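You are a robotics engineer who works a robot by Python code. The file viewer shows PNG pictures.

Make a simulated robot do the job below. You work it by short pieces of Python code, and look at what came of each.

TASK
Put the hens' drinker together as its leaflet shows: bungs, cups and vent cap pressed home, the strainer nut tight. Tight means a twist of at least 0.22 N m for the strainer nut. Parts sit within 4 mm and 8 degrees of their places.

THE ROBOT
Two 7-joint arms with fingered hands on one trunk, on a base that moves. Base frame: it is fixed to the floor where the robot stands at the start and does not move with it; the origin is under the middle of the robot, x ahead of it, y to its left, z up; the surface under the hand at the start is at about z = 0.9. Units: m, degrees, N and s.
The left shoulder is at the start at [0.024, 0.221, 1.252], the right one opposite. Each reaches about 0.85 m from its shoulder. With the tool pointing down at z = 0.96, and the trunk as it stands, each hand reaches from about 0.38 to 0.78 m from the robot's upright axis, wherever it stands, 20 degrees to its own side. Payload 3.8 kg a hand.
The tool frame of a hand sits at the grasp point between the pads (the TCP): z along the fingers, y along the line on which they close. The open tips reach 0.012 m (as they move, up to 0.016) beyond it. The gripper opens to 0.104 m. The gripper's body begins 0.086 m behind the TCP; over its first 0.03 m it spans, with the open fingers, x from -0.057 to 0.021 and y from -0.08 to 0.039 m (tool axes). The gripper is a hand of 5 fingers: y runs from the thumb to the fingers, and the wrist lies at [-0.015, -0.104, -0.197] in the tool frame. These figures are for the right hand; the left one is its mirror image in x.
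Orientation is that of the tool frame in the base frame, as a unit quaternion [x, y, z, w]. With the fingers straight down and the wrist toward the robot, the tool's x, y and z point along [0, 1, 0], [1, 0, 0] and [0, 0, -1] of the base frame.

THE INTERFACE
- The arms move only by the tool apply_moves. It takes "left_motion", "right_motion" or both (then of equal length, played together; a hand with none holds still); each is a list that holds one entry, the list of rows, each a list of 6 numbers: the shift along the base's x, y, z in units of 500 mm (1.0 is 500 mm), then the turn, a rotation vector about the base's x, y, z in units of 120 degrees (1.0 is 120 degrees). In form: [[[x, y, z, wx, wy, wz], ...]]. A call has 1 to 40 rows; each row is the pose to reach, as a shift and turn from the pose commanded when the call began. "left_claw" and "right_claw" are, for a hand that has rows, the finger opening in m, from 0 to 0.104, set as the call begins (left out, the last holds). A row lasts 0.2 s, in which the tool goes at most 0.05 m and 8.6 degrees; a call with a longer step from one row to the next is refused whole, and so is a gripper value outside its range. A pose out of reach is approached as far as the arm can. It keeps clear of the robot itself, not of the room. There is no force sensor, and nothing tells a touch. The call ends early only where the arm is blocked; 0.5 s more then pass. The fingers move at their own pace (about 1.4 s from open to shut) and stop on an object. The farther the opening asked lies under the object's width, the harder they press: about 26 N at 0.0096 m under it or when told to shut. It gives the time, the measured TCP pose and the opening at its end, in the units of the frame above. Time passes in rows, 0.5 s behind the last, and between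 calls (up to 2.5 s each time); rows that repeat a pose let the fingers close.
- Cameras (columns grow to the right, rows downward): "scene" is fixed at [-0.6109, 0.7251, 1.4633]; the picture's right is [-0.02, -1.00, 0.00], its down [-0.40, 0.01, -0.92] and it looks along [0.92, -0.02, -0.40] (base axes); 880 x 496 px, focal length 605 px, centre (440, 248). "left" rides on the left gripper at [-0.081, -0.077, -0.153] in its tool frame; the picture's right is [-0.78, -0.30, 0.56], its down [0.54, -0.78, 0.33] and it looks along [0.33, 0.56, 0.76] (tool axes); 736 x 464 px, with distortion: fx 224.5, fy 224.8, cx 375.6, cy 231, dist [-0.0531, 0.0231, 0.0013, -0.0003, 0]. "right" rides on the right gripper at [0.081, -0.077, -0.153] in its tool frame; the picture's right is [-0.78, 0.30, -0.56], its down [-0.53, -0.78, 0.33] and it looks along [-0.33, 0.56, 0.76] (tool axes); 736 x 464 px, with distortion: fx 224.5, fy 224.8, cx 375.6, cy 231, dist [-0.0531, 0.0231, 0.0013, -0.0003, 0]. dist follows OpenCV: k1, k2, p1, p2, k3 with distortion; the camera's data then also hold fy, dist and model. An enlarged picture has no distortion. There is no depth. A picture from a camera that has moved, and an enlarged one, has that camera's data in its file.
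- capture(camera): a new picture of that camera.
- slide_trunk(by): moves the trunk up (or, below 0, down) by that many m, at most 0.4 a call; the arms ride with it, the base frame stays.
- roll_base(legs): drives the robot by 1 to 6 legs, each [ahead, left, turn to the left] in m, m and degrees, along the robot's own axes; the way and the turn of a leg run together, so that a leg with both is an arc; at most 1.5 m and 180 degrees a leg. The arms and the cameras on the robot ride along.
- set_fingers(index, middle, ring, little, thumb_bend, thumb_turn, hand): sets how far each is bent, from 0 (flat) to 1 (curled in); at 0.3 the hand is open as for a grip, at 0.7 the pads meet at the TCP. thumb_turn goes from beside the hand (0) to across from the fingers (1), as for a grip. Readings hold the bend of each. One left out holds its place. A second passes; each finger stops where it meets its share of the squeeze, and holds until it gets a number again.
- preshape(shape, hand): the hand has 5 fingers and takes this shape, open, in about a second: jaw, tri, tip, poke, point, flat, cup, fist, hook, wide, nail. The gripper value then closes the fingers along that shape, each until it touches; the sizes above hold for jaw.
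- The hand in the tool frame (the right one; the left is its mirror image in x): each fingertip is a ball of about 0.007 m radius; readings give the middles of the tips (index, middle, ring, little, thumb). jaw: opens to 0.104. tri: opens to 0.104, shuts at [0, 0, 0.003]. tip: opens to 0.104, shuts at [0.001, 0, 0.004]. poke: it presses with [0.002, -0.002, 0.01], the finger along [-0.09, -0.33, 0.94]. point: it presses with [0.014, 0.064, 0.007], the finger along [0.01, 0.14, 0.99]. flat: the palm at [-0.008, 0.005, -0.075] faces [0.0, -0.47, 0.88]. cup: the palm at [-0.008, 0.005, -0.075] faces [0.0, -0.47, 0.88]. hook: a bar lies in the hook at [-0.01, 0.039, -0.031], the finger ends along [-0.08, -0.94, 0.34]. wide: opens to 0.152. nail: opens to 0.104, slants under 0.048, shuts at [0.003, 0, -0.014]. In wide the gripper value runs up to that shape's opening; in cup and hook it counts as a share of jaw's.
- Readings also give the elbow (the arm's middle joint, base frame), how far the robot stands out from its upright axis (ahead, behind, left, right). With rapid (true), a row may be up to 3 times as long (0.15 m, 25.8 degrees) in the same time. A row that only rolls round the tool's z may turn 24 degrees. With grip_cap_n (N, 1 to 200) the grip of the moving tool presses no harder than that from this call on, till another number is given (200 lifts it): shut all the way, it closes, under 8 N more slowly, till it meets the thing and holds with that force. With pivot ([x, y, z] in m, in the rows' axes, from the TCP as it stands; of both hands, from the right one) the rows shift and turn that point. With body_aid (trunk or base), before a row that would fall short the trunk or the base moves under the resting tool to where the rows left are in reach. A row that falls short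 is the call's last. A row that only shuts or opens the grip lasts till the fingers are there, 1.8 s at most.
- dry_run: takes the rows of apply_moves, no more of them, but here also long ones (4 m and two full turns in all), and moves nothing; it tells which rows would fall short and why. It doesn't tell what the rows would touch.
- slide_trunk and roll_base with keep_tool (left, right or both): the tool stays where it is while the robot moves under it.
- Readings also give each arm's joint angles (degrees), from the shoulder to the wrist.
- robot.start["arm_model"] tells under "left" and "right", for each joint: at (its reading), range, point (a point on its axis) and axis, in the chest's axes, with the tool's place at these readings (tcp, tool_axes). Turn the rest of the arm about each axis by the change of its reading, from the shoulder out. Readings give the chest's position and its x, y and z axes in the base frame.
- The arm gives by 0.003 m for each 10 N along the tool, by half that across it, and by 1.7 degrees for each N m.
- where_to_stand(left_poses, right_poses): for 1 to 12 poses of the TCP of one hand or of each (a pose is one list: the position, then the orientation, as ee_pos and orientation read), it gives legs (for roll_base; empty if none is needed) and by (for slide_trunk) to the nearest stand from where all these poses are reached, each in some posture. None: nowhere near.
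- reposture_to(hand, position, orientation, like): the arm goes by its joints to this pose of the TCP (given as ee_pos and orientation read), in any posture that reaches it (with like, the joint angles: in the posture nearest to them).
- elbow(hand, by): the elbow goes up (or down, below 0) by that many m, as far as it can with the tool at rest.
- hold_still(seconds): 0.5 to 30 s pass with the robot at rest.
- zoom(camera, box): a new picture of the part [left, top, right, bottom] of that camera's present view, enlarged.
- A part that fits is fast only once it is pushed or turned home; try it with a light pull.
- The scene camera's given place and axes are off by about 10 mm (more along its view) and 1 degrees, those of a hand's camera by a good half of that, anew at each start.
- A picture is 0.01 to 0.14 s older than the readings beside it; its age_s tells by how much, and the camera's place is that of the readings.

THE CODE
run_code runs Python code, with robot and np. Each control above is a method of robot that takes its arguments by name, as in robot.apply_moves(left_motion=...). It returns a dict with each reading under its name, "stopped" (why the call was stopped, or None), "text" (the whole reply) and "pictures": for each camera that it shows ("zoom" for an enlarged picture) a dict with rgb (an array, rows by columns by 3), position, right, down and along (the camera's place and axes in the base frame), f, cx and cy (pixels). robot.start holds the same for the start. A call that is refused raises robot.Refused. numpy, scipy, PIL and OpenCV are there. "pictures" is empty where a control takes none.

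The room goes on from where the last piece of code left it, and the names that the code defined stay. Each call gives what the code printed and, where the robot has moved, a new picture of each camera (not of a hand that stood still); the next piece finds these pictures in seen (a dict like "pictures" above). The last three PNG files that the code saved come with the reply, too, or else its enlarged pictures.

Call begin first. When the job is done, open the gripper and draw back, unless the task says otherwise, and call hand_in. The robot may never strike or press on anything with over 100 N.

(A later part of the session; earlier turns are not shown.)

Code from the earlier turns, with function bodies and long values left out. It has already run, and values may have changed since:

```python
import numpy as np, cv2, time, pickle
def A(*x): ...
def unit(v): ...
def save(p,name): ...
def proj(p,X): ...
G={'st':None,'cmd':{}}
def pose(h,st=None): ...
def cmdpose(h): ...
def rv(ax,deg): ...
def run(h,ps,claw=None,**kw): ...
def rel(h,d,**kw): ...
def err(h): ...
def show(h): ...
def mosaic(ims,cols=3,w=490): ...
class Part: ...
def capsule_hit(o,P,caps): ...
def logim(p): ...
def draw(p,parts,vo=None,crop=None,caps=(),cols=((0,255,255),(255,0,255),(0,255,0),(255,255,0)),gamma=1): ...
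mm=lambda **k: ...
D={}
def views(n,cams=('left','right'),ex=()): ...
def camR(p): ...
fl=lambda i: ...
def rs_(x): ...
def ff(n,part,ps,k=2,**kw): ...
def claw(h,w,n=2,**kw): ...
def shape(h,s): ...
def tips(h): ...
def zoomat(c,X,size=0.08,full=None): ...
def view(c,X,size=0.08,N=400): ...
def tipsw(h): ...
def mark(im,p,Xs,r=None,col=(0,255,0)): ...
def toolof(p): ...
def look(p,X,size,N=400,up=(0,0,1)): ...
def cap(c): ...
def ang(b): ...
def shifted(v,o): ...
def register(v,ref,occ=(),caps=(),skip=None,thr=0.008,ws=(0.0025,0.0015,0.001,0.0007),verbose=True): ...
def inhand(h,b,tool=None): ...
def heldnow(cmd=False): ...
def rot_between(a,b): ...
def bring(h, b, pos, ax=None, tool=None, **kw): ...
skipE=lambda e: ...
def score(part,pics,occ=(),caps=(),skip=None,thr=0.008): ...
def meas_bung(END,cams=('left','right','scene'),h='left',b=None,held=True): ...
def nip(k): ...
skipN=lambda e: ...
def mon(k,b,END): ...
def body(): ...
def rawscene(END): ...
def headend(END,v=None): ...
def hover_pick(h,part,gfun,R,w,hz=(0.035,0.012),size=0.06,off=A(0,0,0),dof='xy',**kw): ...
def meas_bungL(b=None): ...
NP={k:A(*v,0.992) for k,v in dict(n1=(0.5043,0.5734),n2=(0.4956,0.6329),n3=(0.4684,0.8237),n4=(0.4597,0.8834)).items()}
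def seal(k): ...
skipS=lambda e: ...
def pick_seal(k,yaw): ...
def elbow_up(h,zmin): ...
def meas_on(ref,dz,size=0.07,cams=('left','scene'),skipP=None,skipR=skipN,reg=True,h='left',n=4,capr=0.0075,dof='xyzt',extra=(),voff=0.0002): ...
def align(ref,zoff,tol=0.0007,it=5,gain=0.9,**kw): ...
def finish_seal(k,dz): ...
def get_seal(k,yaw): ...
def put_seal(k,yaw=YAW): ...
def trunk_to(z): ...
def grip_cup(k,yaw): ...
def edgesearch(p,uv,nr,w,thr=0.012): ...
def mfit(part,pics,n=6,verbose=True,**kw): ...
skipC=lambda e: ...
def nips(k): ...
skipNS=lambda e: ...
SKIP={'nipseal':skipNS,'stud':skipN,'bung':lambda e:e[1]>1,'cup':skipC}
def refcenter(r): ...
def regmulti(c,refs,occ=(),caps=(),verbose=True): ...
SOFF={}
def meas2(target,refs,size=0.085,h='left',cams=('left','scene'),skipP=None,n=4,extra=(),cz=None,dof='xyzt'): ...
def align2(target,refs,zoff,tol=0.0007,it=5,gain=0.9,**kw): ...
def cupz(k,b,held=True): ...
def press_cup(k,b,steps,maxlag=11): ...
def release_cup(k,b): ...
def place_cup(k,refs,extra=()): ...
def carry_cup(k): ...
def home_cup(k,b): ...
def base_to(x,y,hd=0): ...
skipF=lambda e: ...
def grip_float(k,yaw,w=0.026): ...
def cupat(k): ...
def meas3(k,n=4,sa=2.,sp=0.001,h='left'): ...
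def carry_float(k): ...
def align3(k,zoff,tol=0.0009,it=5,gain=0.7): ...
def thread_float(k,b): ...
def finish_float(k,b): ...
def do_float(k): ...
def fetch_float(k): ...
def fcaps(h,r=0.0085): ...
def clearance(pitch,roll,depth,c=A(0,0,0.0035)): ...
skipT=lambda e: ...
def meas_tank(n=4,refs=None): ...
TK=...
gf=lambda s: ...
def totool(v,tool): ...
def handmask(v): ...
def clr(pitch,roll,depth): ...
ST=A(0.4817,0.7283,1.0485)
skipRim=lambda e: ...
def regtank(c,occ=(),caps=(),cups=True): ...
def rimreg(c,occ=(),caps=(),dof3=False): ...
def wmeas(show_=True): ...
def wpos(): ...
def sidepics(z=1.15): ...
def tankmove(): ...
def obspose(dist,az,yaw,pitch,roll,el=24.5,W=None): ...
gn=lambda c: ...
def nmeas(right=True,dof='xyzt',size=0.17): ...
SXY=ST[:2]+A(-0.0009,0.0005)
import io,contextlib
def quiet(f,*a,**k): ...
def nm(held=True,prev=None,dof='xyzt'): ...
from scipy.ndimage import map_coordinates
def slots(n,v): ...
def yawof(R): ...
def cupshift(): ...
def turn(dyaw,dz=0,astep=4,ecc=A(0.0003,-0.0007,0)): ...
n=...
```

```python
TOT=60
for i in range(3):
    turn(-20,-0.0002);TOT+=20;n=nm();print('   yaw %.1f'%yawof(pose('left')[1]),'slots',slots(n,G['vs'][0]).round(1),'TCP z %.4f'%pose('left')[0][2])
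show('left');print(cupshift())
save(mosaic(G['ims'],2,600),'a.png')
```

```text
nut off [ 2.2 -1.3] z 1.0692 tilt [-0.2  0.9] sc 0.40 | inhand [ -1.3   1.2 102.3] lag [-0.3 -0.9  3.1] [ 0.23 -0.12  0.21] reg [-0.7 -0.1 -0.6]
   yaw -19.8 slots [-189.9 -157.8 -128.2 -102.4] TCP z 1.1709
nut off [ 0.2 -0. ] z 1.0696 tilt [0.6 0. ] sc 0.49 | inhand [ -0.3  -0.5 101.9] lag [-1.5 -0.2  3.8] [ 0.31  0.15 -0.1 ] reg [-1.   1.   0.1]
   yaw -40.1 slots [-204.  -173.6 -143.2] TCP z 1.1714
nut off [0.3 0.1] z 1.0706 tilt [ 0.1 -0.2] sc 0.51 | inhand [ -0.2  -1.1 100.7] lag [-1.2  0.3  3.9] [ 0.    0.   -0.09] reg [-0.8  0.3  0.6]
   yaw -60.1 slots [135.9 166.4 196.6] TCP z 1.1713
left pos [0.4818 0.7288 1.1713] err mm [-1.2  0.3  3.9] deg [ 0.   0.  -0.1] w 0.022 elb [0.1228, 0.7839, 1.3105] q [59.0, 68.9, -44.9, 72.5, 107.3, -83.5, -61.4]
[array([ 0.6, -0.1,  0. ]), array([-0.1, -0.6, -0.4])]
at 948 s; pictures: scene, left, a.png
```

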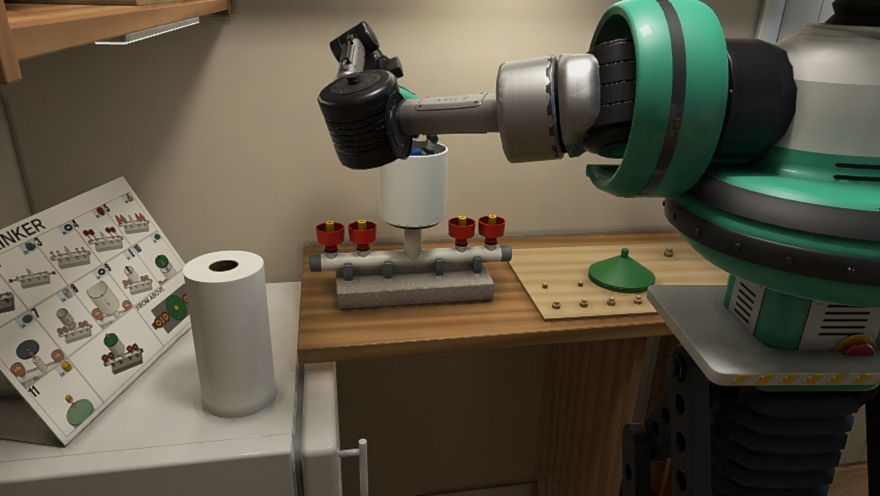

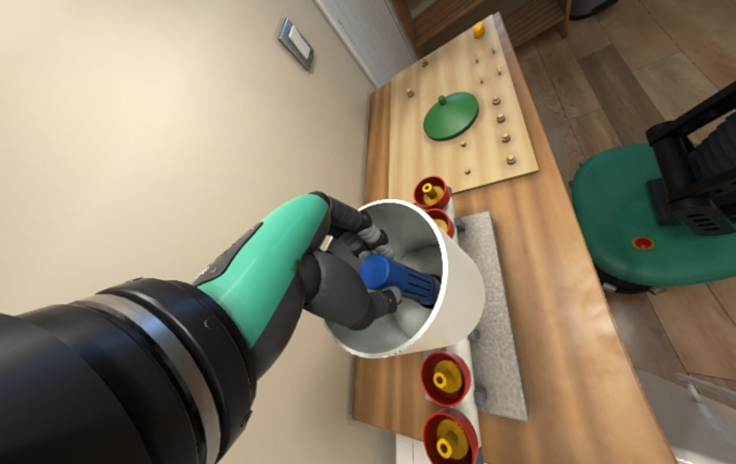

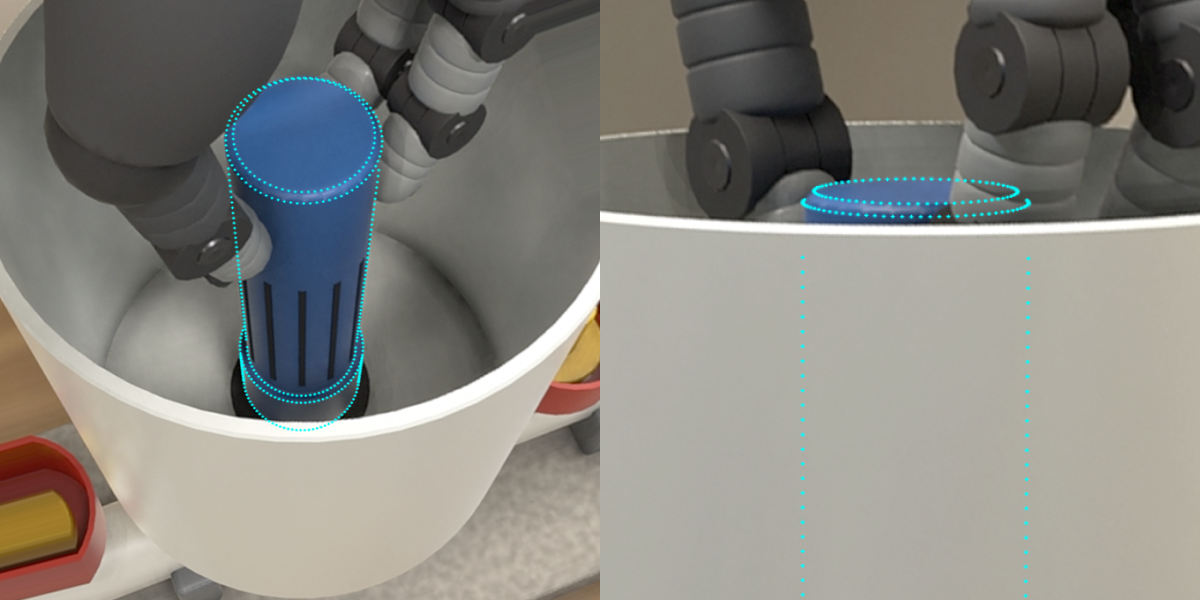

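```python
def regrip_open(to=60):
    claw('left',0.042,4)
    G['held_prev']=G['held']
def nfree(n): 
    m=nm(False,n);return m
rel('left',[0,0,0.002],hold=1)
regrip_open()
n=nfree(n);print('   yaw %.1f'%yawof(pose('left')[1]),'slots',slots(n,G['vs'][0]).round(1));i1=G['ims']
turn(60,astep=7);n=nfree(n);print('   yaw %.1f'%yawof(pose('left')[1]),'slots',slots(n,G['vs'][0]).round(1));i2=G['ims']
turn(60,astep=7);n=nfree(n);print('   yaw %.1f'%yawof(pose('left')[1]),'slots',slots(n,G['vs'][0]).round(1))
save(mosaic(i1+i2+G['ims'],2,500),'a.png')
```

```text
nut off [ 0.5 -0.2] z 1.0706 tilt [ 0.2 -0. ] sc 0.47 | inhand  lag [0.4 1.7 1.7] [ 0.11  0.03 -0.09] reg [-0.3 -1.4  0.1]
   yaw -60.1 slots [136.4 166.8 197.1]
nut off [0. 0.] z 1.0705 tilt [0.4 0.2] sc 0.52 | inhand  lag [0.9 0.4 1.1] [0.16 0.32 0.  ] reg [-1.  -0.3  0.1]
   yaw 0.0 slots [-164.5 -133.9 -103.6]
nut off [0.8 0.3] z 1.0706 tilt [0.2 0.4] sc 0.31 | inhand  lag [-0.7 -0.   1.6] [-0.55  0.15  0.34] reg [ 0.6 -0.   0.5]
   yaw 60.3 slots [-121.1  -95.9  -66.4  -34.2]
at 955 s; pictures: scene, left, a.png
```

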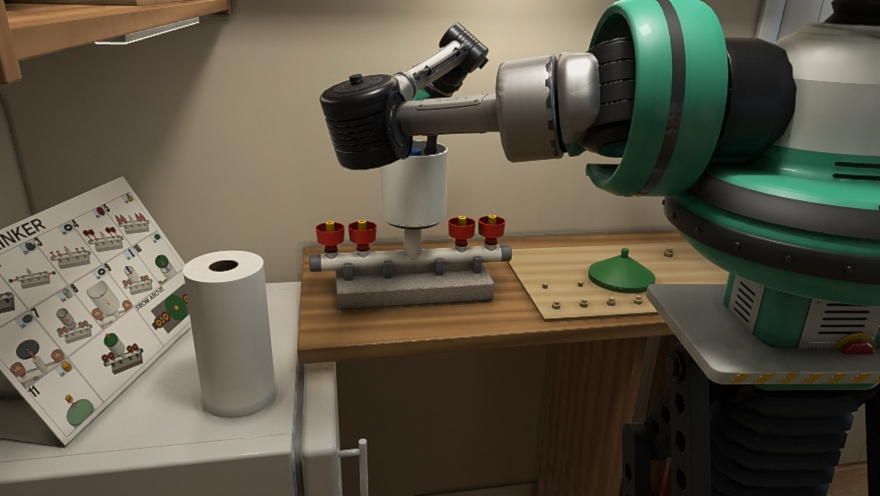

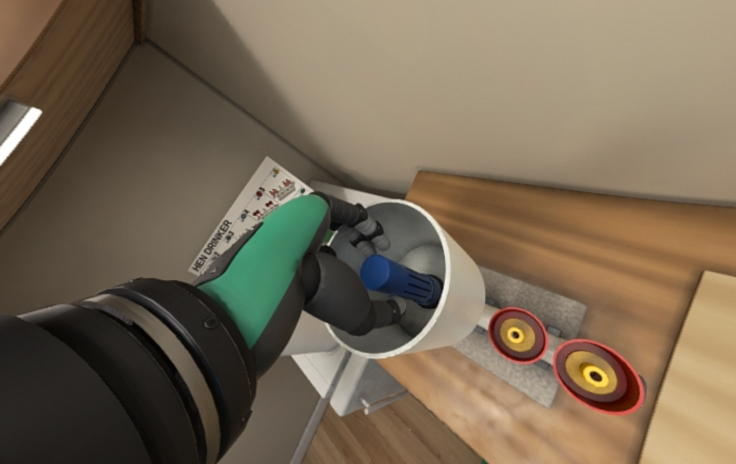

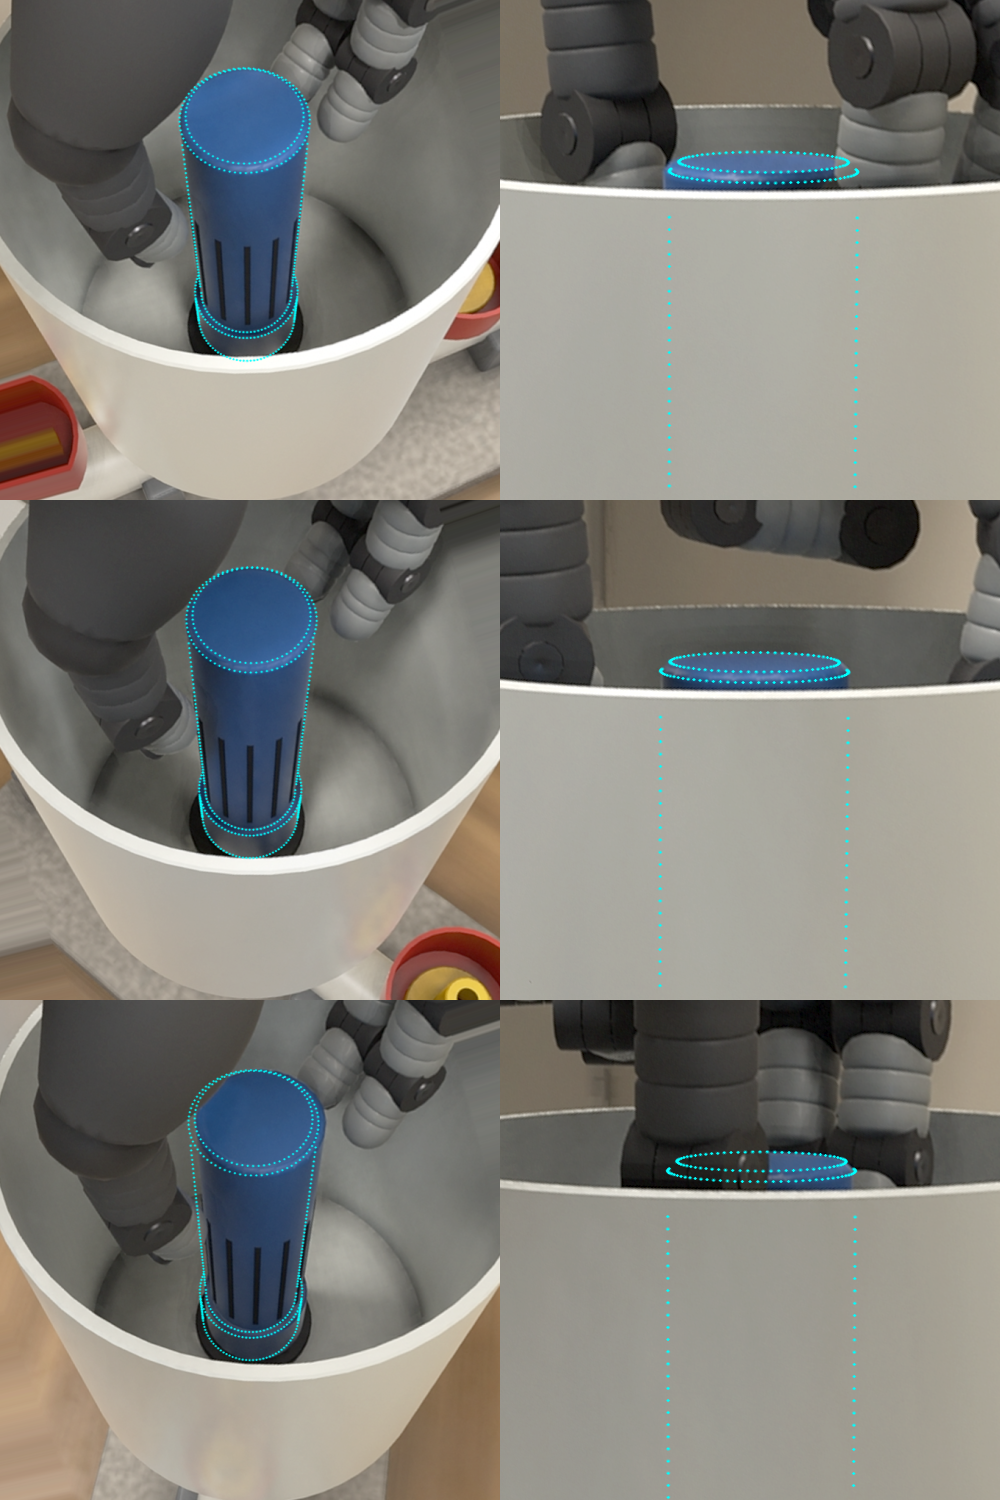

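```python
ECC=A(0.0002,-0.0005,0)
def nown(z):
    cap('left');p,R=pose('left')
    b=Part('nut',D['nut'],A(SXY[0],SXY[1],z));v=view('left',b.pos+A(0,0,0.06),0.14,640)
    m=mfit(b,[v],n=10,sa=4,dof='xyz',prior=0.003,caps=fcaps('left',0.007),occ=[TK],verbose=False)
    G['vn']=v;return m,v
def centre_on(z,gz=0.1005):
    for i in range(3):
        m,v=nown(z);p,R=v['tool'];d=m.pos+A(0,0,gz)-(p+R.apply(ECC))
        print('  centre d',(d*1000).round(1),'sc %.2f'%m.score,'slots',(slots(m,v)%30).round(1))
        if np.hypot(*d[:2])<0.0008 and abs(d[2])<0.002: break
        rel('left',np.clip(d,-0.004,0.004)*0.9,step=0.002,hold=1)
    return m
def status(z):
    m,v=nown(z);e=err('left');sl=slots(m,v);y=yawof(pose('left')[1])
    rs=np.degrees(np.angle(np.mean(np.exp(1j*np.radians((sl-y)*12)))))/12
    print('  yaw %.1f nut z %.4f sc %.2f slot-hand %.1f'%(y,m.pos[2],m.score,rs),'lag',e[0].round(1),e[1].round(2),'tips',(tips('left')[[0,1,4],:2].ravel()*1000).round(1))
    return m,rs,e
def stroke(z,deg=120,chunk=30,capn=15,press=0.002):
    global TOT
    m=centre_on(z)
    claw('left',0.0,5,grip_cap_n=capn);rel('left',[0,0,-press],hold=1)
    m,r0,e=status(z)
    for i in range(int(deg/chunk)):
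        turn(-chunk,-0.003*chunk/360,ecc=ECC);TOT+=chunk
        m,rs,e=status(m.pos[2])
        if abs((rs-r0+15)%30-15)>3.5 or e[1][2]>0.6: print('  resistance');return m,False
    return m,True
m,free=stroke(1.0705)
print(TOT,cupshift());n=nm(False,m)
save(mosaic(G['ims'],2,600),'a.png')
```

```text
centre d [-1.1  0.3 -1.7] sc 0.38 slots [15.7 16.7 17.3]
  centre d [ 0.7 -2.1  1.3] sc 0.40 slots [18.  18.3 19.3]
  centre d [ 0.1 -2.   0.7] sc 0.42 slots [16.8 17.1 17.4]
  yaw 60.1 nut z 1.0702 sc 0.45 slot-hand -11.1 lag [-0.8 -0.   3.4] [-0.55  0.15  0.09] tips [ -8.7  17.1   9.4  19.2   0.1 -17.9]
  yaw 30.2 nut z 1.0705 sc 0.45 slot-hand -14.1 lag [-1.2 -0.2  3.2] [-0.04  0.16  0.16] tips [ -8.2  16.5   9.2  18.5   0.1 -17.9]
  yaw 0.2 nut z 1.0711 sc 0.50 slot-hand -13.2 lag [-1.6  0.2  2.1] [0.08 0.41 0.16] tips [ -8.2  16.5   9.2  18.5   1.6 -18.5]
  yaw -29.6 nut z 1.0699 sc 0.48 slot-hand -12.9 lag [-1.7  1.3  1.9] [0.24 0.27 0.41] tips [ -8.2  16.5   9.2  18.5  -0.3 -18.9]
  yaw -59.9 nut z 1.0711 sc 0.49 slot-hand -13.0 lag [-0.7  3.   3.8] [0.16 0.28 0.13] tips [ -7.9  15.4   9.2  18.5  -0.3 -18.9]
240 [array([ 0.7, -0.1,  0. ]), array([-0.1, -0.6, -0.4])]
nut off [-0.5  0.1] z 1.0711 tilt [ 0.2 -0.2] sc 0.41 | inhand  lag [-0.7  3.   3.8] [0.16 0.28 0.13] reg [-0.7 -0.3  0.3]
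at 969 s; pictures: scene, left, a.png
```

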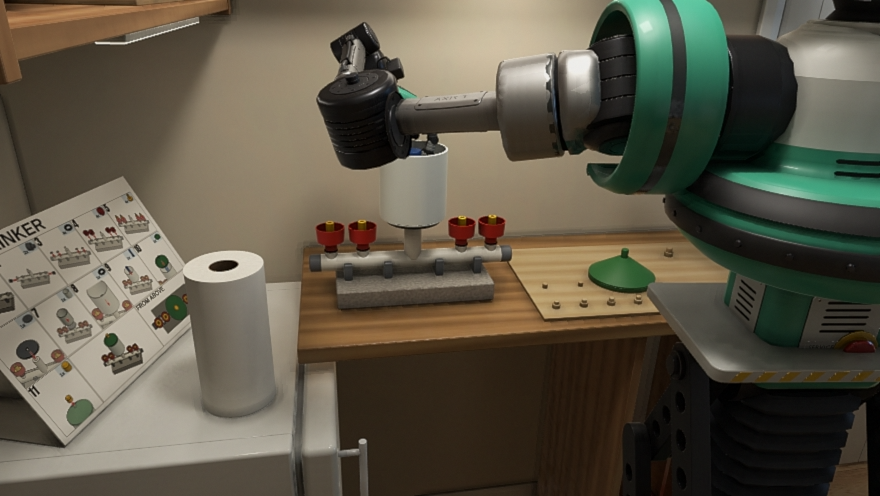

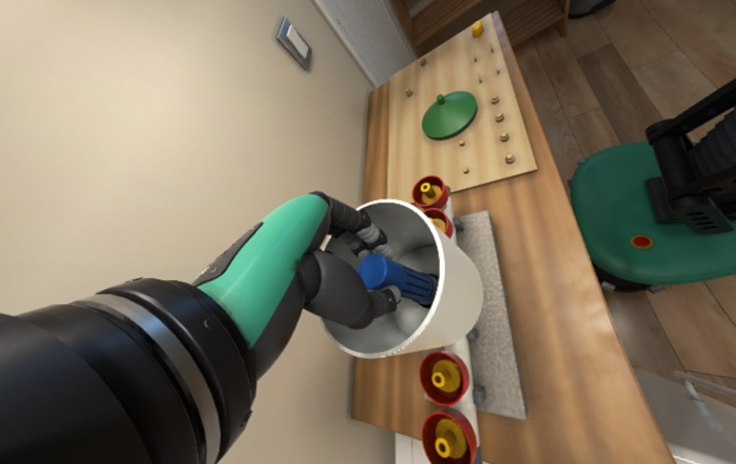

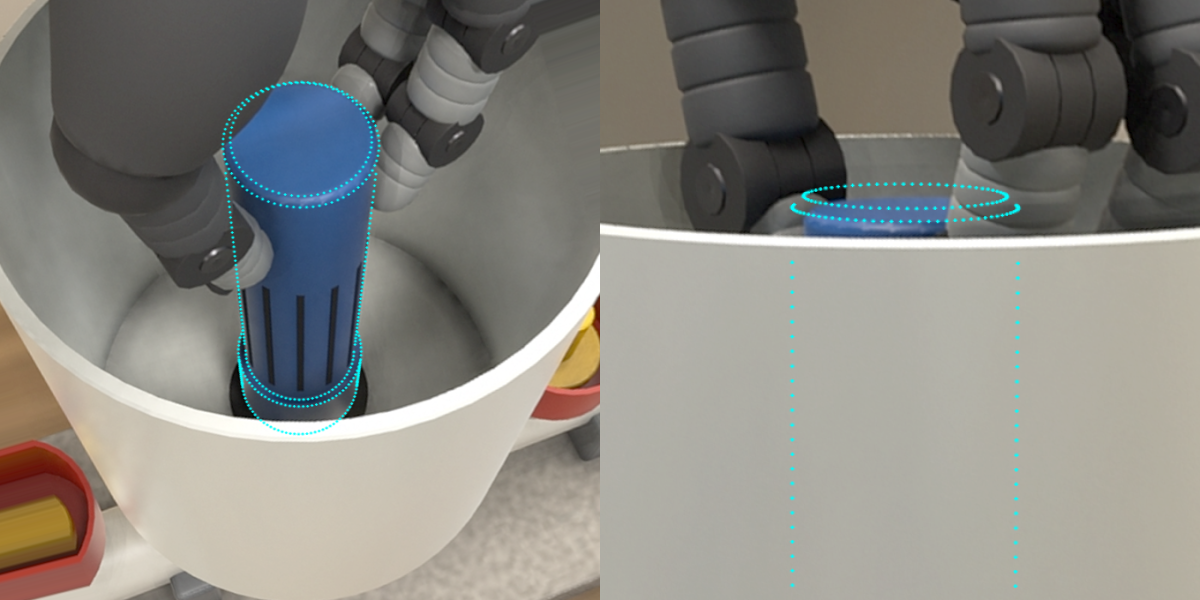

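```python
def nutz():
    cap('right');o2=quiet(rimreg,'right',[],fcaps('left',0.008))
    v=shifted(view('right',A(SXY[0],SXY[1],1.183),0.05,500),o2);im=v['rgb'].astype(int)
    bl=(im[...,2]>im[...,0]+25)&(im[...,2]>im[...,1]+8)
    cols=np.where(bl.sum(0)>5)[0]
    if len(cols)==0: return None,v
    tp=np.array([np.argmax(bl[:,c]) for c in cols]);k=np.argsort(tp)[:max(5,len(tp)//5)];row=np.median(tp[k])
    h=unit((A(*SXY,0)-v['position'])*A(1,1,0));zs=np.arange(1.170,1.192,0.0001)
    rows=np.array([proj(v,A(*SXY,z)+h*0.0135)[1] for z in zs]);return zs[np.argmin(abs(rows-row))]-0.115,v
def back(deg=120):
    rel('left',[0,0,0.0015],hold=1);claw('left',0.042,4);turn(deg,astep=7,ecc=ECC)
rel('left',[0,0,0.0015],hold=1);claw('left',0.042,4);turn(60,astep=7,ecc=ECC)
z,v=nutz();print('nut z',z)
turn(60,astep=7,ecc=ECC)
m,free=stroke(z,chunk=20)
print(TOT,cupshift(),nutz()[0]);n=nm(False,m)
save(mosaic([draw(v,[])]+G['ims'],3,600),'a.png')
```

```text
nut z 1.0697999999999983
  centre d [-1.   3.2 -0.6] sc 0.46 slots [17.2 17.9 18.8]
  centre d [-0.8 -0.4  0.1] sc 0.45 slots [18.6 19.  20.1]
  centre d [0.3 0.3 0.1] sc 0.44 slots [17.1 17.8 18.7]
  yaw 60.1 nut z 1.0687 sc 0.47 slot-hand -12.2 lag [0.  1.1 3.2] [-0.47  0.01  0.09] tips [ -8.9  17.5   8.4  16.3  -0.2 -18.7]
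  yaw 39.9 nut z 1.0712 sc 0.48 slot-hand -11.3 lag [-0.2  1.6  3.2] [-0.21  0.1  -0.05] tips [ -8.9  17.5   8.4  16.3  -1.7 -19. ]
  yaw 20.1 nut z 1.0698 sc 0.47 slot-hand -12.5 lag [0.4 1.7 3.4] [-0.16 -0.03  0.11] tips [ -8.9  17.5   9.1  17.    0.5 -19.4]
  yaw 0.2 nut z 1.0701 sc 0.49 slot-hand -13.0 lag [1.  1.8 2.8] [-0.32  0.    0.16] tips [ -8.9  17.5   9.1  17.    0.5 -19.4]
  yaw -20.1 nut z 1.0705 sc 0.50 slot-hand -13.8 lag [1.1 1.7 2.8] [ 0.19  0.13 -0.11] tips [ -8.9  17.5   9.1  17.    1.1 -19.1]
  yaw -39.9 nut z 1.0705 sc 0.50 slot-hand -13.1 lag [1.7 2.  2.7] [0.21 0.1  0.05] tips [ -8.9  17.5   9.1  17.   -0.3 -19.5]
  yaw -60.2 nut z 1.0707 sc 0.54 slot-hand -11.6 lag [1.3 1.8 2.4] [-0.06  0.22 -0.2 ] tips [ -7.7  18.3   9.1  17.   -0.3 -19.5]
360 [array([ 0.7, -0.1,  0. ]), array([-0.1, -0.6, -0.4])] 1.0690999999999984
nut off [-0.7  0.1] z 1.0704 tilt [ 0.4 -0.1] sc 0.42 | inhand  lag [1.3 1.8 2.4] [-0.06  0.22 -0.2 ] reg [-1.2 -0.4  0.1]
at 988 s; pictures: scene, a.png
```

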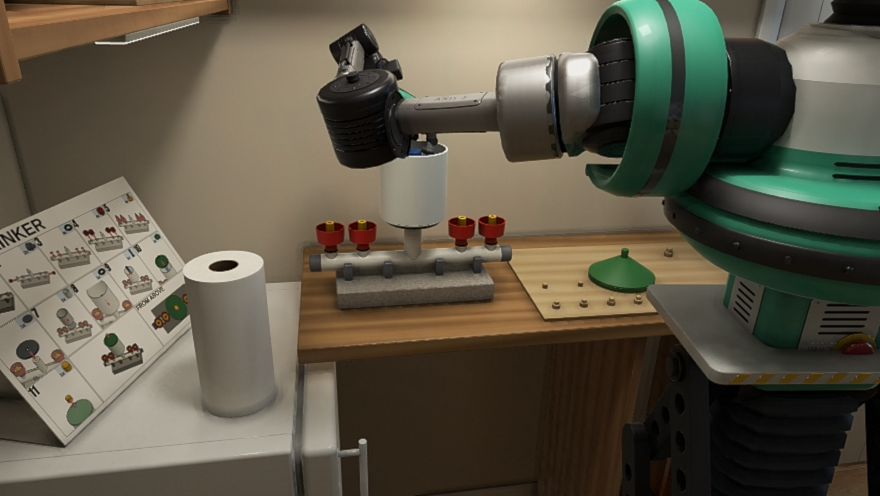

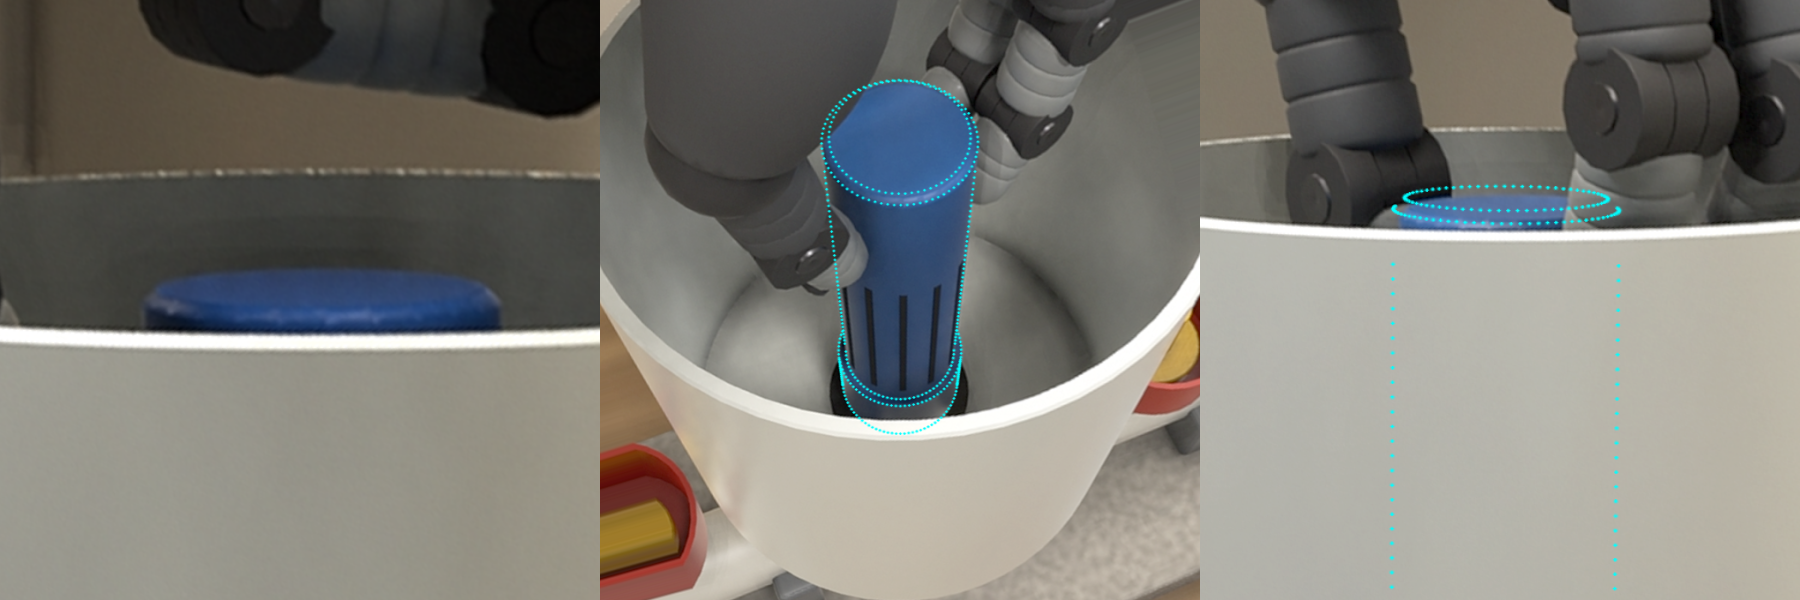

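```python
def centre_on(z,gz=0.1005):
    for i in range(3):
        cap('left');b=Part('nut',D['nut'],A(SXY[0],SXY[1],z));v=view('left',b.pos+A(0,0,0.06),0.14,640)
        m=mfit(b,[v],n=10,sa=4,dof='xyz',prior=0.003,caps=fcaps('left',0.007),occ=[TK],verbose=False)
        p,R=v['tool'];d=m.pos+A(0,0,gz)-(p+R.apply(ECC));d[2]=z+gz-p[2]
        print('  centre d',(d*1000).round(1),'sc %.2f'%m.score)
        if np.hypot(*d[:2])<0.0012 and abs(d[2])<0.002: break
        rel('left',np.clip(d,-0.004,0.004)*0.8,step=0.002,hold=1)
    return m
def cycle(**k):
    rel('left',[0,0,0.0015],hold=1);claw('left',0.042,4)
    y=yawof(cmdpose('left')[1])
    if y<-5: turn(-y,astep=7,ecc=ECC)
    z,v=nutz();print('TOT',TOT,'nut z %.4f'%z,cupshift())
    turn(60-yawof(cmdpose('left')[1]),astep=7,ecc=ECC)
    return stroke(z,**k)
for k in range(3):
    m,free=cycle(chunk=40)
    if not free: break
print(TOT,cupshift(),nutz()[0]);show('left')
save(mosaic([draw(G['vn'],[],gamma=0.7)],1,600),'a.png')
```

```text
TOT 360 nut z 1.0691 [array([ 0.6, -0.1,  0.1]), array([-0.2, -0.6, -0.3])]
  centre d [ 1.1 -0.4  1.5] sc 0.42
  centre d [ 0.2 -0.1  2.6] sc 0.43
  centre d [-0.3  0.1 -1.1] sc 0.46
  yaw 60.1 nut z 1.0687 sc 0.44 slot-hand -10.6 lag [ 0.3 -0.2  2.9] [-0.28 -0.16  0.09] tips [ -9.1  16.6   8.7  16.5   0.5 -19.9]
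  yaw 20.0 nut z 1.0697 sc 0.47 slot-hand -11.0 lag [-1.4  0.   3. ] [-0.16 -0.03 -0.05] tips [ -8.5  17.7   8.7  16.5   0.4 -19. ]
  yaw -19.8 nut z 1.0705 sc 0.46 slot-hand -14.3 lag [-0.1 -0.1  2.3] [-0.03 -0.16  0.21] tips [ -8.5  17.7   8.5  17.7   1.4 -19.4]
  resistance
440 [array([ 0.6, -0.1,  0. ]), array([-0.1, -0.6, -0.4])] 1.0684999999999985
left pos [0.4826 0.7276 1.1691] err mm [-0.1 -0.1  2.3] deg [-0.  -0.2  0.2] w 0.0214 elb [0.061, 0.8033, 1.3389] q [48.5, 82.6, -43.8, 95.1, 92.6, -58.8, -11.8]
at 1004 s; pictures: scene, left, a.png
```

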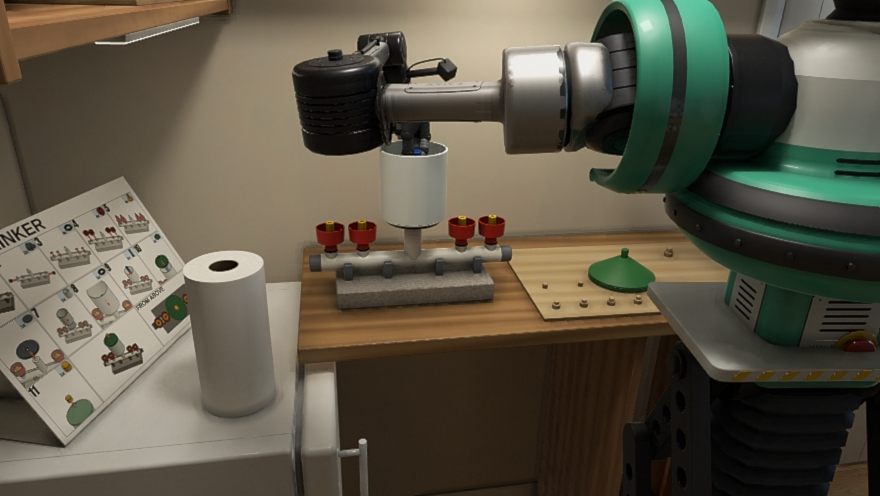

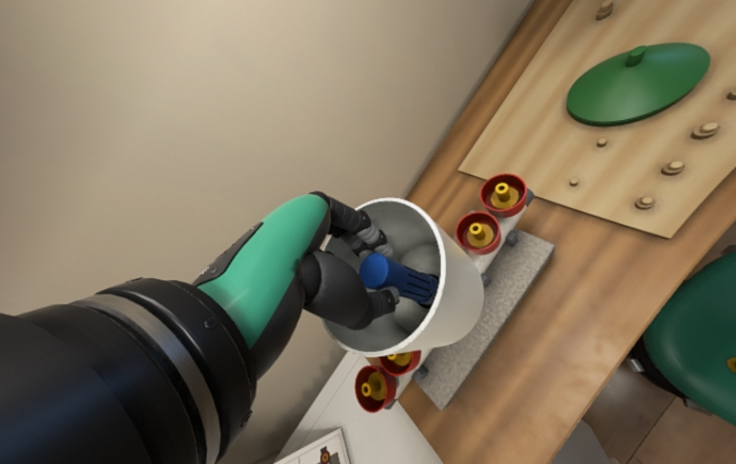

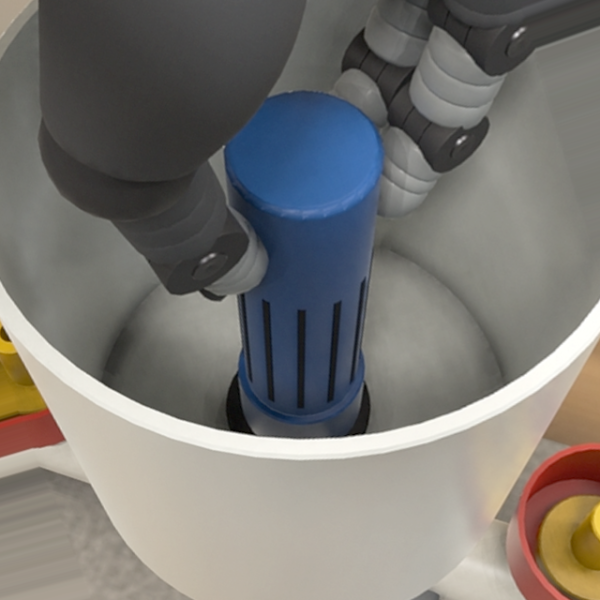

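```python
def stroke(z,deg=120,chunk=30,capn=15,press=0.002):
    global TOT
    m=centre_on(z)
    claw('left',0.0,5,grip_cap_n=capn);rel('left',[0,0,-press],hold=1)
    m,r0,e=status(z)
    for i in range(int(deg/chunk)):
        turn(-chunk,-0.0024*chunk/360,ecc=ECC);TOT+=chunk
        m,rs,e=status(z)
        s=(rs-r0+15)%30-15
        if s>4.5 or s<-6 or e[1][2]>0.6: print('  resistance');return m,False
    return m,True
turn(-40,-0.0003,ecc=ECC);TOT+=40;status(1.068)
for k in range(3):
    m,free=cycle(chunk=40)
    if not free: break
print(TOT,cupshift(),nutz()[0]);show('left')
save(mosaic([draw(G['vn'],[],gamma=0.7)],1,600),'a.png')
```

```text
yaw -59.9 nut z 1.0694 sc 0.50 slot-hand -13.5 lag [0.  0.4 2.4] [-0.06  0.22  0.13] tips [ -8.5  17.7   8.5  17.7   1.4 -19.4]
TOT 480 nut z 1.0685 [array([ 0.7, -0.1,  0. ]), array([-0.2, -0.6, -0.3])]
  centre d [-0.9 -0.3 -1.6] sc 0.42
  yaw 60.0 nut z 1.0679 sc 0.46 slot-hand -11.1 lag [0.1 0.6 3.1] [-0.3   0.2  -0.02] tips [ -8.4  16.5   9.1  16.8  -0.1 -19.2]
  yaw 20.0 nut z 1.0698 sc 0.51 slot-hand -11.8 lag [-0.1  1.   3.1] [-0.03  0.16 -0.05] tips [ -9.2  16.8   8.8  16.   -1.  -19.3]
  yaw -20.0 nut z 1.0680 sc 0.49 slot-hand -13.1 lag [0.2 0.8 3.1] [ 0.12  0.23 -0.04] tips [ -9.2  16.8   9.   17.8   0.9 -20.3]
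  yaw -60.2 nut z 1.0683 sc 0.47 slot-hand -13.1 lag [-0.3  2.2  4.1] [-0.11 -0.03 -0.2 ] tips [ -9.2  16.8   9.   17.8   0.9 -20.3]
TOT 600 nut z 1.0676 [array([ 0.6, -0.1,  0. ]), array([-0.2, -0.6, -0.3])]
  centre d [-0.7  0.3 -0.1] sc 0.42
  yaw 60.0 nut z 1.0678 sc 0.43 slot-hand -13.8 lag [ 0.3 -0.5  2.8] [-0.42 -0.24 -0.02] tips [ -8.2  16.4   8.9  15.8  -1.1 -20.4]
  yaw 20.1 nut z 1.0691 sc 0.47 slot-hand -12.8 lag [-0.2  1.1  2.9] [-0.12  0.23  0.11] tips [ -8.1  16.7   8.9  15.8  -1.1 -20.4]
  yaw -19.8 nut z 1.0672 sc 0.49 slot-hand -12.3 lag [0.  1.3 2.8] [ 0.23 -0.12  0.21] tips [ -9.1  16.4   8.9  15.8  -1.1 -20. ]
  yaw -60.2 nut z 1.0693 sc 0.52 slot-hand -11.8 lag [0.1 1.3 3.8] [ 0.3  0.2 -0.2] tips [ -9.1  16.4   8.9  15.8  -1.1 -20. ]
TOT 720 nut z 1.0672 [array([ 0.6, -0.1,  0. ]), array([-0.2, -0.6, -0.3])]
  centre d [-0.5  1.5  0.4] sc 0.44
  centre d [ 0.1 -0.6  1.6] sc 0.46
  yaw 60.1 nut z 1.0654 sc 0.44 slot-hand -10.9 lag [0.4 0.4 3.4] [-0.25 -0.05  0.09] tips [ -9.5  16.3   8.6  14.7   0.1 -20.6]
  yaw 20.0 nut z 1.0675 sc 0.46 slot-hand -12.7 lag [0.1 0.1 3.6] [-0.07 -0.09 -0.05] tips [ -9.5  16.3   8.6  14.7   0.1 -20.6]
  yaw -20.0 nut z 1.0659 sc 0.47 slot-hand -10.3 lag [1.2 0.5 3.2] [-0.13  0.19  0.05] tips [ -9.5  16.3   9.2  16.3   0.6 -19.6]
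  yaw -60.0 nut z 1.0686 sc 0.49 slot-hand -13.8 lag [ 1.1 -0.6  1.9] [-0.14  0.08  0.02] tips [ -9.5  16.3   9.2  16.3   1.  -19.6]
840 [array([ 0.7, -0.1,  0. ]), array([-0.1, -0.6, -0.4])] 1.0663999999999987
left pos [0.4831 0.7282 1.1648] err mm [ 1.1 -0.6  1.9] deg [-0.1  0.1  0. ] w 0.0216 elb [0.121, 0.783, 1.3122] q [58.6, 69.1, -45.9, 72.3, 108.0, -82.5, -61.9]
at 1059 s; pictures: scene, left, a.png
```

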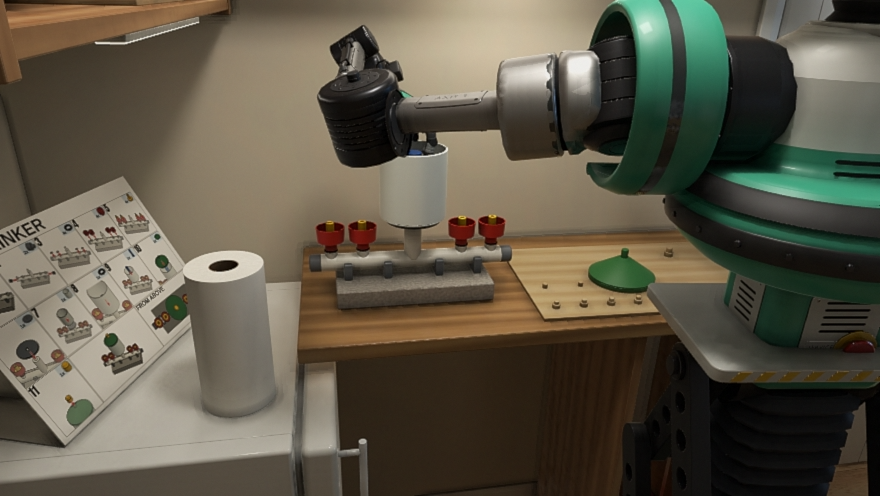

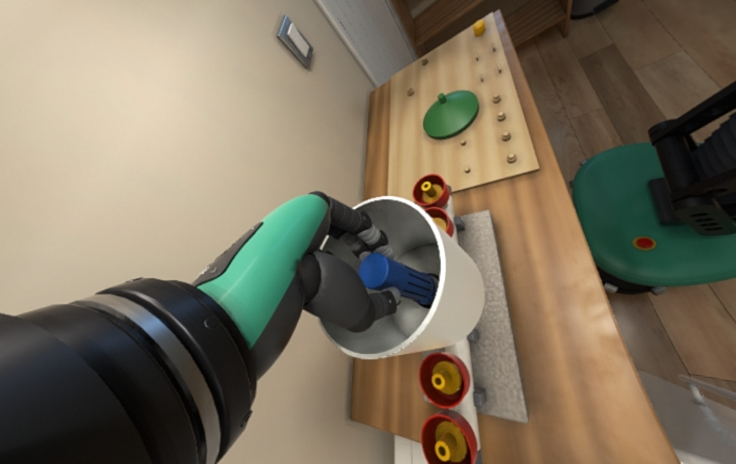

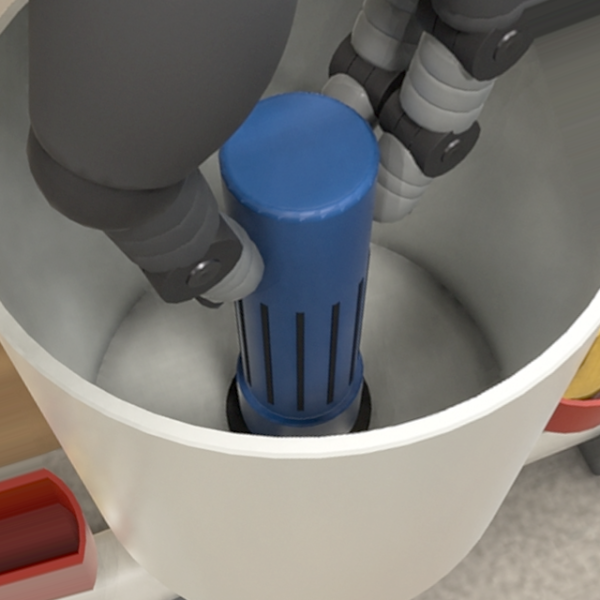

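```python
for k in range(4):
    m,free=cycle(chunk=40 if k<2 else 20)
    if not free: break
print(TOT,cupshift(),nutz()[0]);show('left')
save(mosaic([draw(G['vn'],[],gamma=0.7),draw(nutz()[1],[])],2,600),'a.png')
```

```text
TOT 840 nut z 1.0664 [array([ 0.6, -0.1,  0. ]), array([-0.1, -0.6, -0.4])]
  centre d [ 0.4 -1.1  0.5] sc 0.48
  centre d [ 0.2 -0.4 -0.1] sc 0.45
  yaw 59.7 nut z 1.0664 sc 0.47 slot-hand -11.8 lag [-0.9  0.4  2.9] [-0.14 -0.08 -0.27] tips [ -8.   16.9   8.3  16.6  -0.2 -20.5]
  yaw 20.1 nut z 1.0671 sc 0.50 slot-hand -12.5 lag [-0.1  3.3  3.3] [-0.07 -0.09  0.11] tips [ -9.1  16.4   7.9  16.1  -0.6 -18.8]
  yaw -19.8 nut z 1.0656 sc 0.52 slot-hand -12.2 lag [1.3 1.5 3.1] [0.25 0.04 0.21] tips [ -9.2  17.1   9.8  16.5  -0.6 -18.8]
  yaw -60.1 nut z 1.0672 sc 0.51 slot-hand -12.6 lag [-0.6  0.   3.5] [ 0.11  0.03 -0.09] tips [ -7.7  17.1   9.8  16.5   0.6 -20.2]
TOT 960 nut z 1.0659 [array([ 0.7, -0.1,  0. ]), array([-0.2, -0.6, -0.4])]
  centre d [-0.8  0.8  1.9] sc 0.41
  yaw 60.1 nut z 1.0647 sc 0.44 slot-hand -12.8 lag [0.8 1.1 2.5] [-0.41  0.23  0.09] tips [ -9.2  16.    9.   15.7   0.2 -19.6]
  yaw 20.0 nut z 1.0661 sc 0.50 slot-hand -11.5 lag [0.5 0.9 2.6] [-0.22  0.29  0.04] tips [ -9.2  16.    9.   15.7   0.2 -19.6]
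  yaw -20.0 nut z 1.0703 sc 0.35 slot-hand -6.8 lag [-0.9  0.1  2.1] [0.09 0.07 0.05] tips [ -9.2  16.    9.   15.7   0.2 -19.6]
  resistance
1040 [array([ 0.7, -0.1,  0. ]), array([-0.1, -0.6, -0.4])] 1.0650999999999988
left pos [0.4817 0.7281 1.1631] err mm [-0.9  0.1  2.1] deg [0.1 0.1 0. ] w 0.0197 elb [0.0617, 0.8067, 1.3355] q [53.0, 82.9, -48.6, 94.8, 93.5, -58.6, -12.2]
at 1091 s; pictures: scene, left, a.png
```

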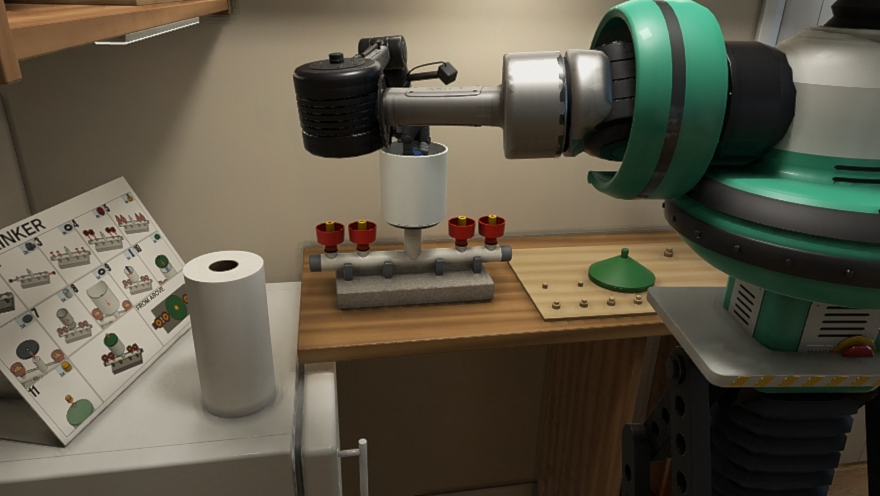

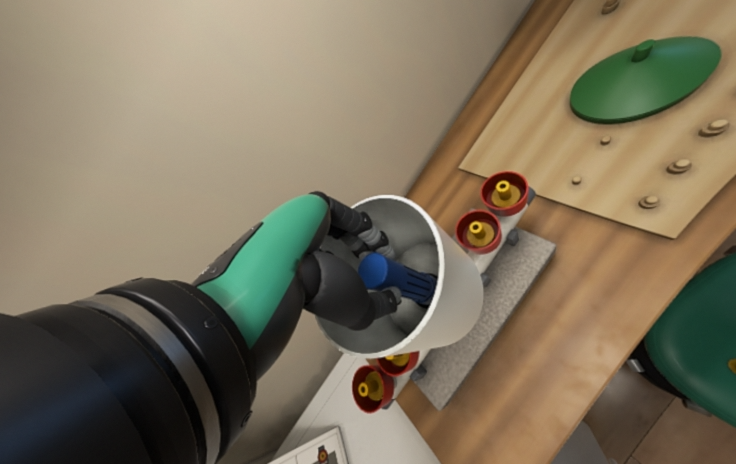

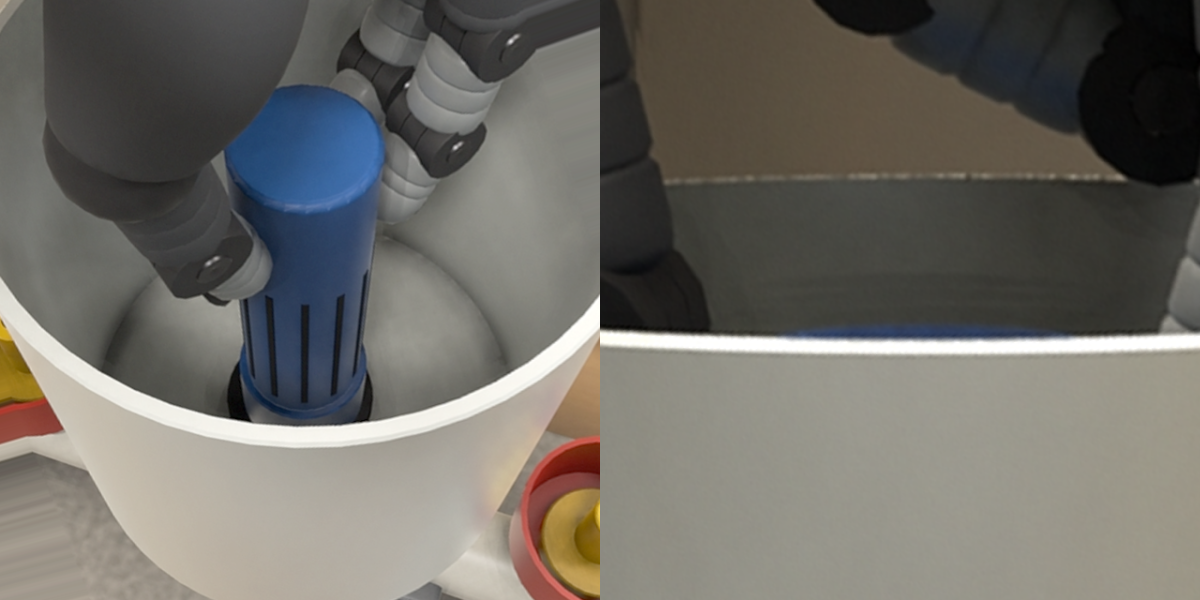

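```python
def slotang(v):
    im=v['rgb'].astype(float);c=v['position']-A(*SXY,0);a0=np.degrees(np.arctan2(c[1],c[0]));hd=unit(c*A(1,1,0));out=[]
    for h in (0.036,0.040,0.044,0.048):
        u0,r0=proj(v,A(*SXY,1.065+h)+hd*0.013)[:2];row=im[int(r0)-1:int(r0)+2].mean(0)
        bl=row[:,2]-row[:,0]>14
        idx=np.where(bl)[0];idx=idx[abs(idx-u0)<90]
        l,r=idx.min(),idx.max();xc=(l+r)/2;hw=(r-l+1)/2
        seg=row[l:r+1,2];bg=median_filter(seg,25,mode='nearest');dk=np.clip(1-seg/bg-0.25,0,1);lb,k=label(dk>0)
        for i in range(k):
            x=(center_of_mass(dk,lb,i+1)[0]+l-xc)/hw
            if abs(x)<0.6 and (lb==i+1).sum()>=3: out.append(a0+np.degrees(np.arcsin(x/1.05)))
    return np.degrees(np.angle(np.mean(np.exp(1j*np.radians(np.array(out)*12)))))/12
from scipy.ndimage import median_filter,label,center_of_mass
def status(z=None):
    cap('left');v=view('left',A(*SXY,1.125),0.14,640);G['vn']=v;e=err('left');y=yawof(pose('left')[1]);s=slotang(v)
    rs=(s-y+15)%30-15
    print('  yaw %.1f cmd %.1f slot %.1f slot-hand %.1f'%(y,yawof(cmdpose('left')[1]),s%30,rs),'lag',e[0].round(1),e[1].round(2),'tips',(tips('left')[[0,1,4],:2].ravel()*1000).round(1))
    return None,rs,e
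status()
rel('right',[0,0,0.03],hold=1);print(nutz()[0],err('left'));status()
for i in range(2):
    turn(-20,-0.0001,ecc=ECC);TOT+=20;status()
print(TOT,nutz()[0])
```

```text
yaw -20.0 cmd -20.0 slot 27.9 slot-hand -12.1 lag [-0.9  0.1  2.1] [0.09 0.07 0.05] tips [ -9.2  16.    9.   15.7   0.2 -19.6]
1.0658999999999987 (array([-1.1136,  0.1724,  2.1814]), array([0.0939, 0.0657, 0.0497]))
  yaw -20.0 cmd -20.0 slot 27.8 slot-hand -12.2 lag [-1.1  0.2  2.2] [0.09 0.07 0.05] tips [ -9.2  16.   10.1  16.5   0.2 -19.6]
  yaw -39.9 cmd -40.0 slot 8.5 slot-hand -11.5 lag [-1.1  0.2  2. ] [ 0.1  -0.21  0.05] tips [ -9.2  16.    9.2  15.8   0.2 -19.6]
  yaw -59.7 cmd -60.0 slot 20.8 slot-hand -9.4 lag [-0.8  0.   2. ] [-0.06  0.22  0.27] tips [ -9.2  16.    9.2  15.8  -1.  -20.7]
1080 1.0652999999999988
at 1096 s; pictures: scene, right, left, 2820_zoom.png, 2823_zoom.png, 2825_zoom.png
```

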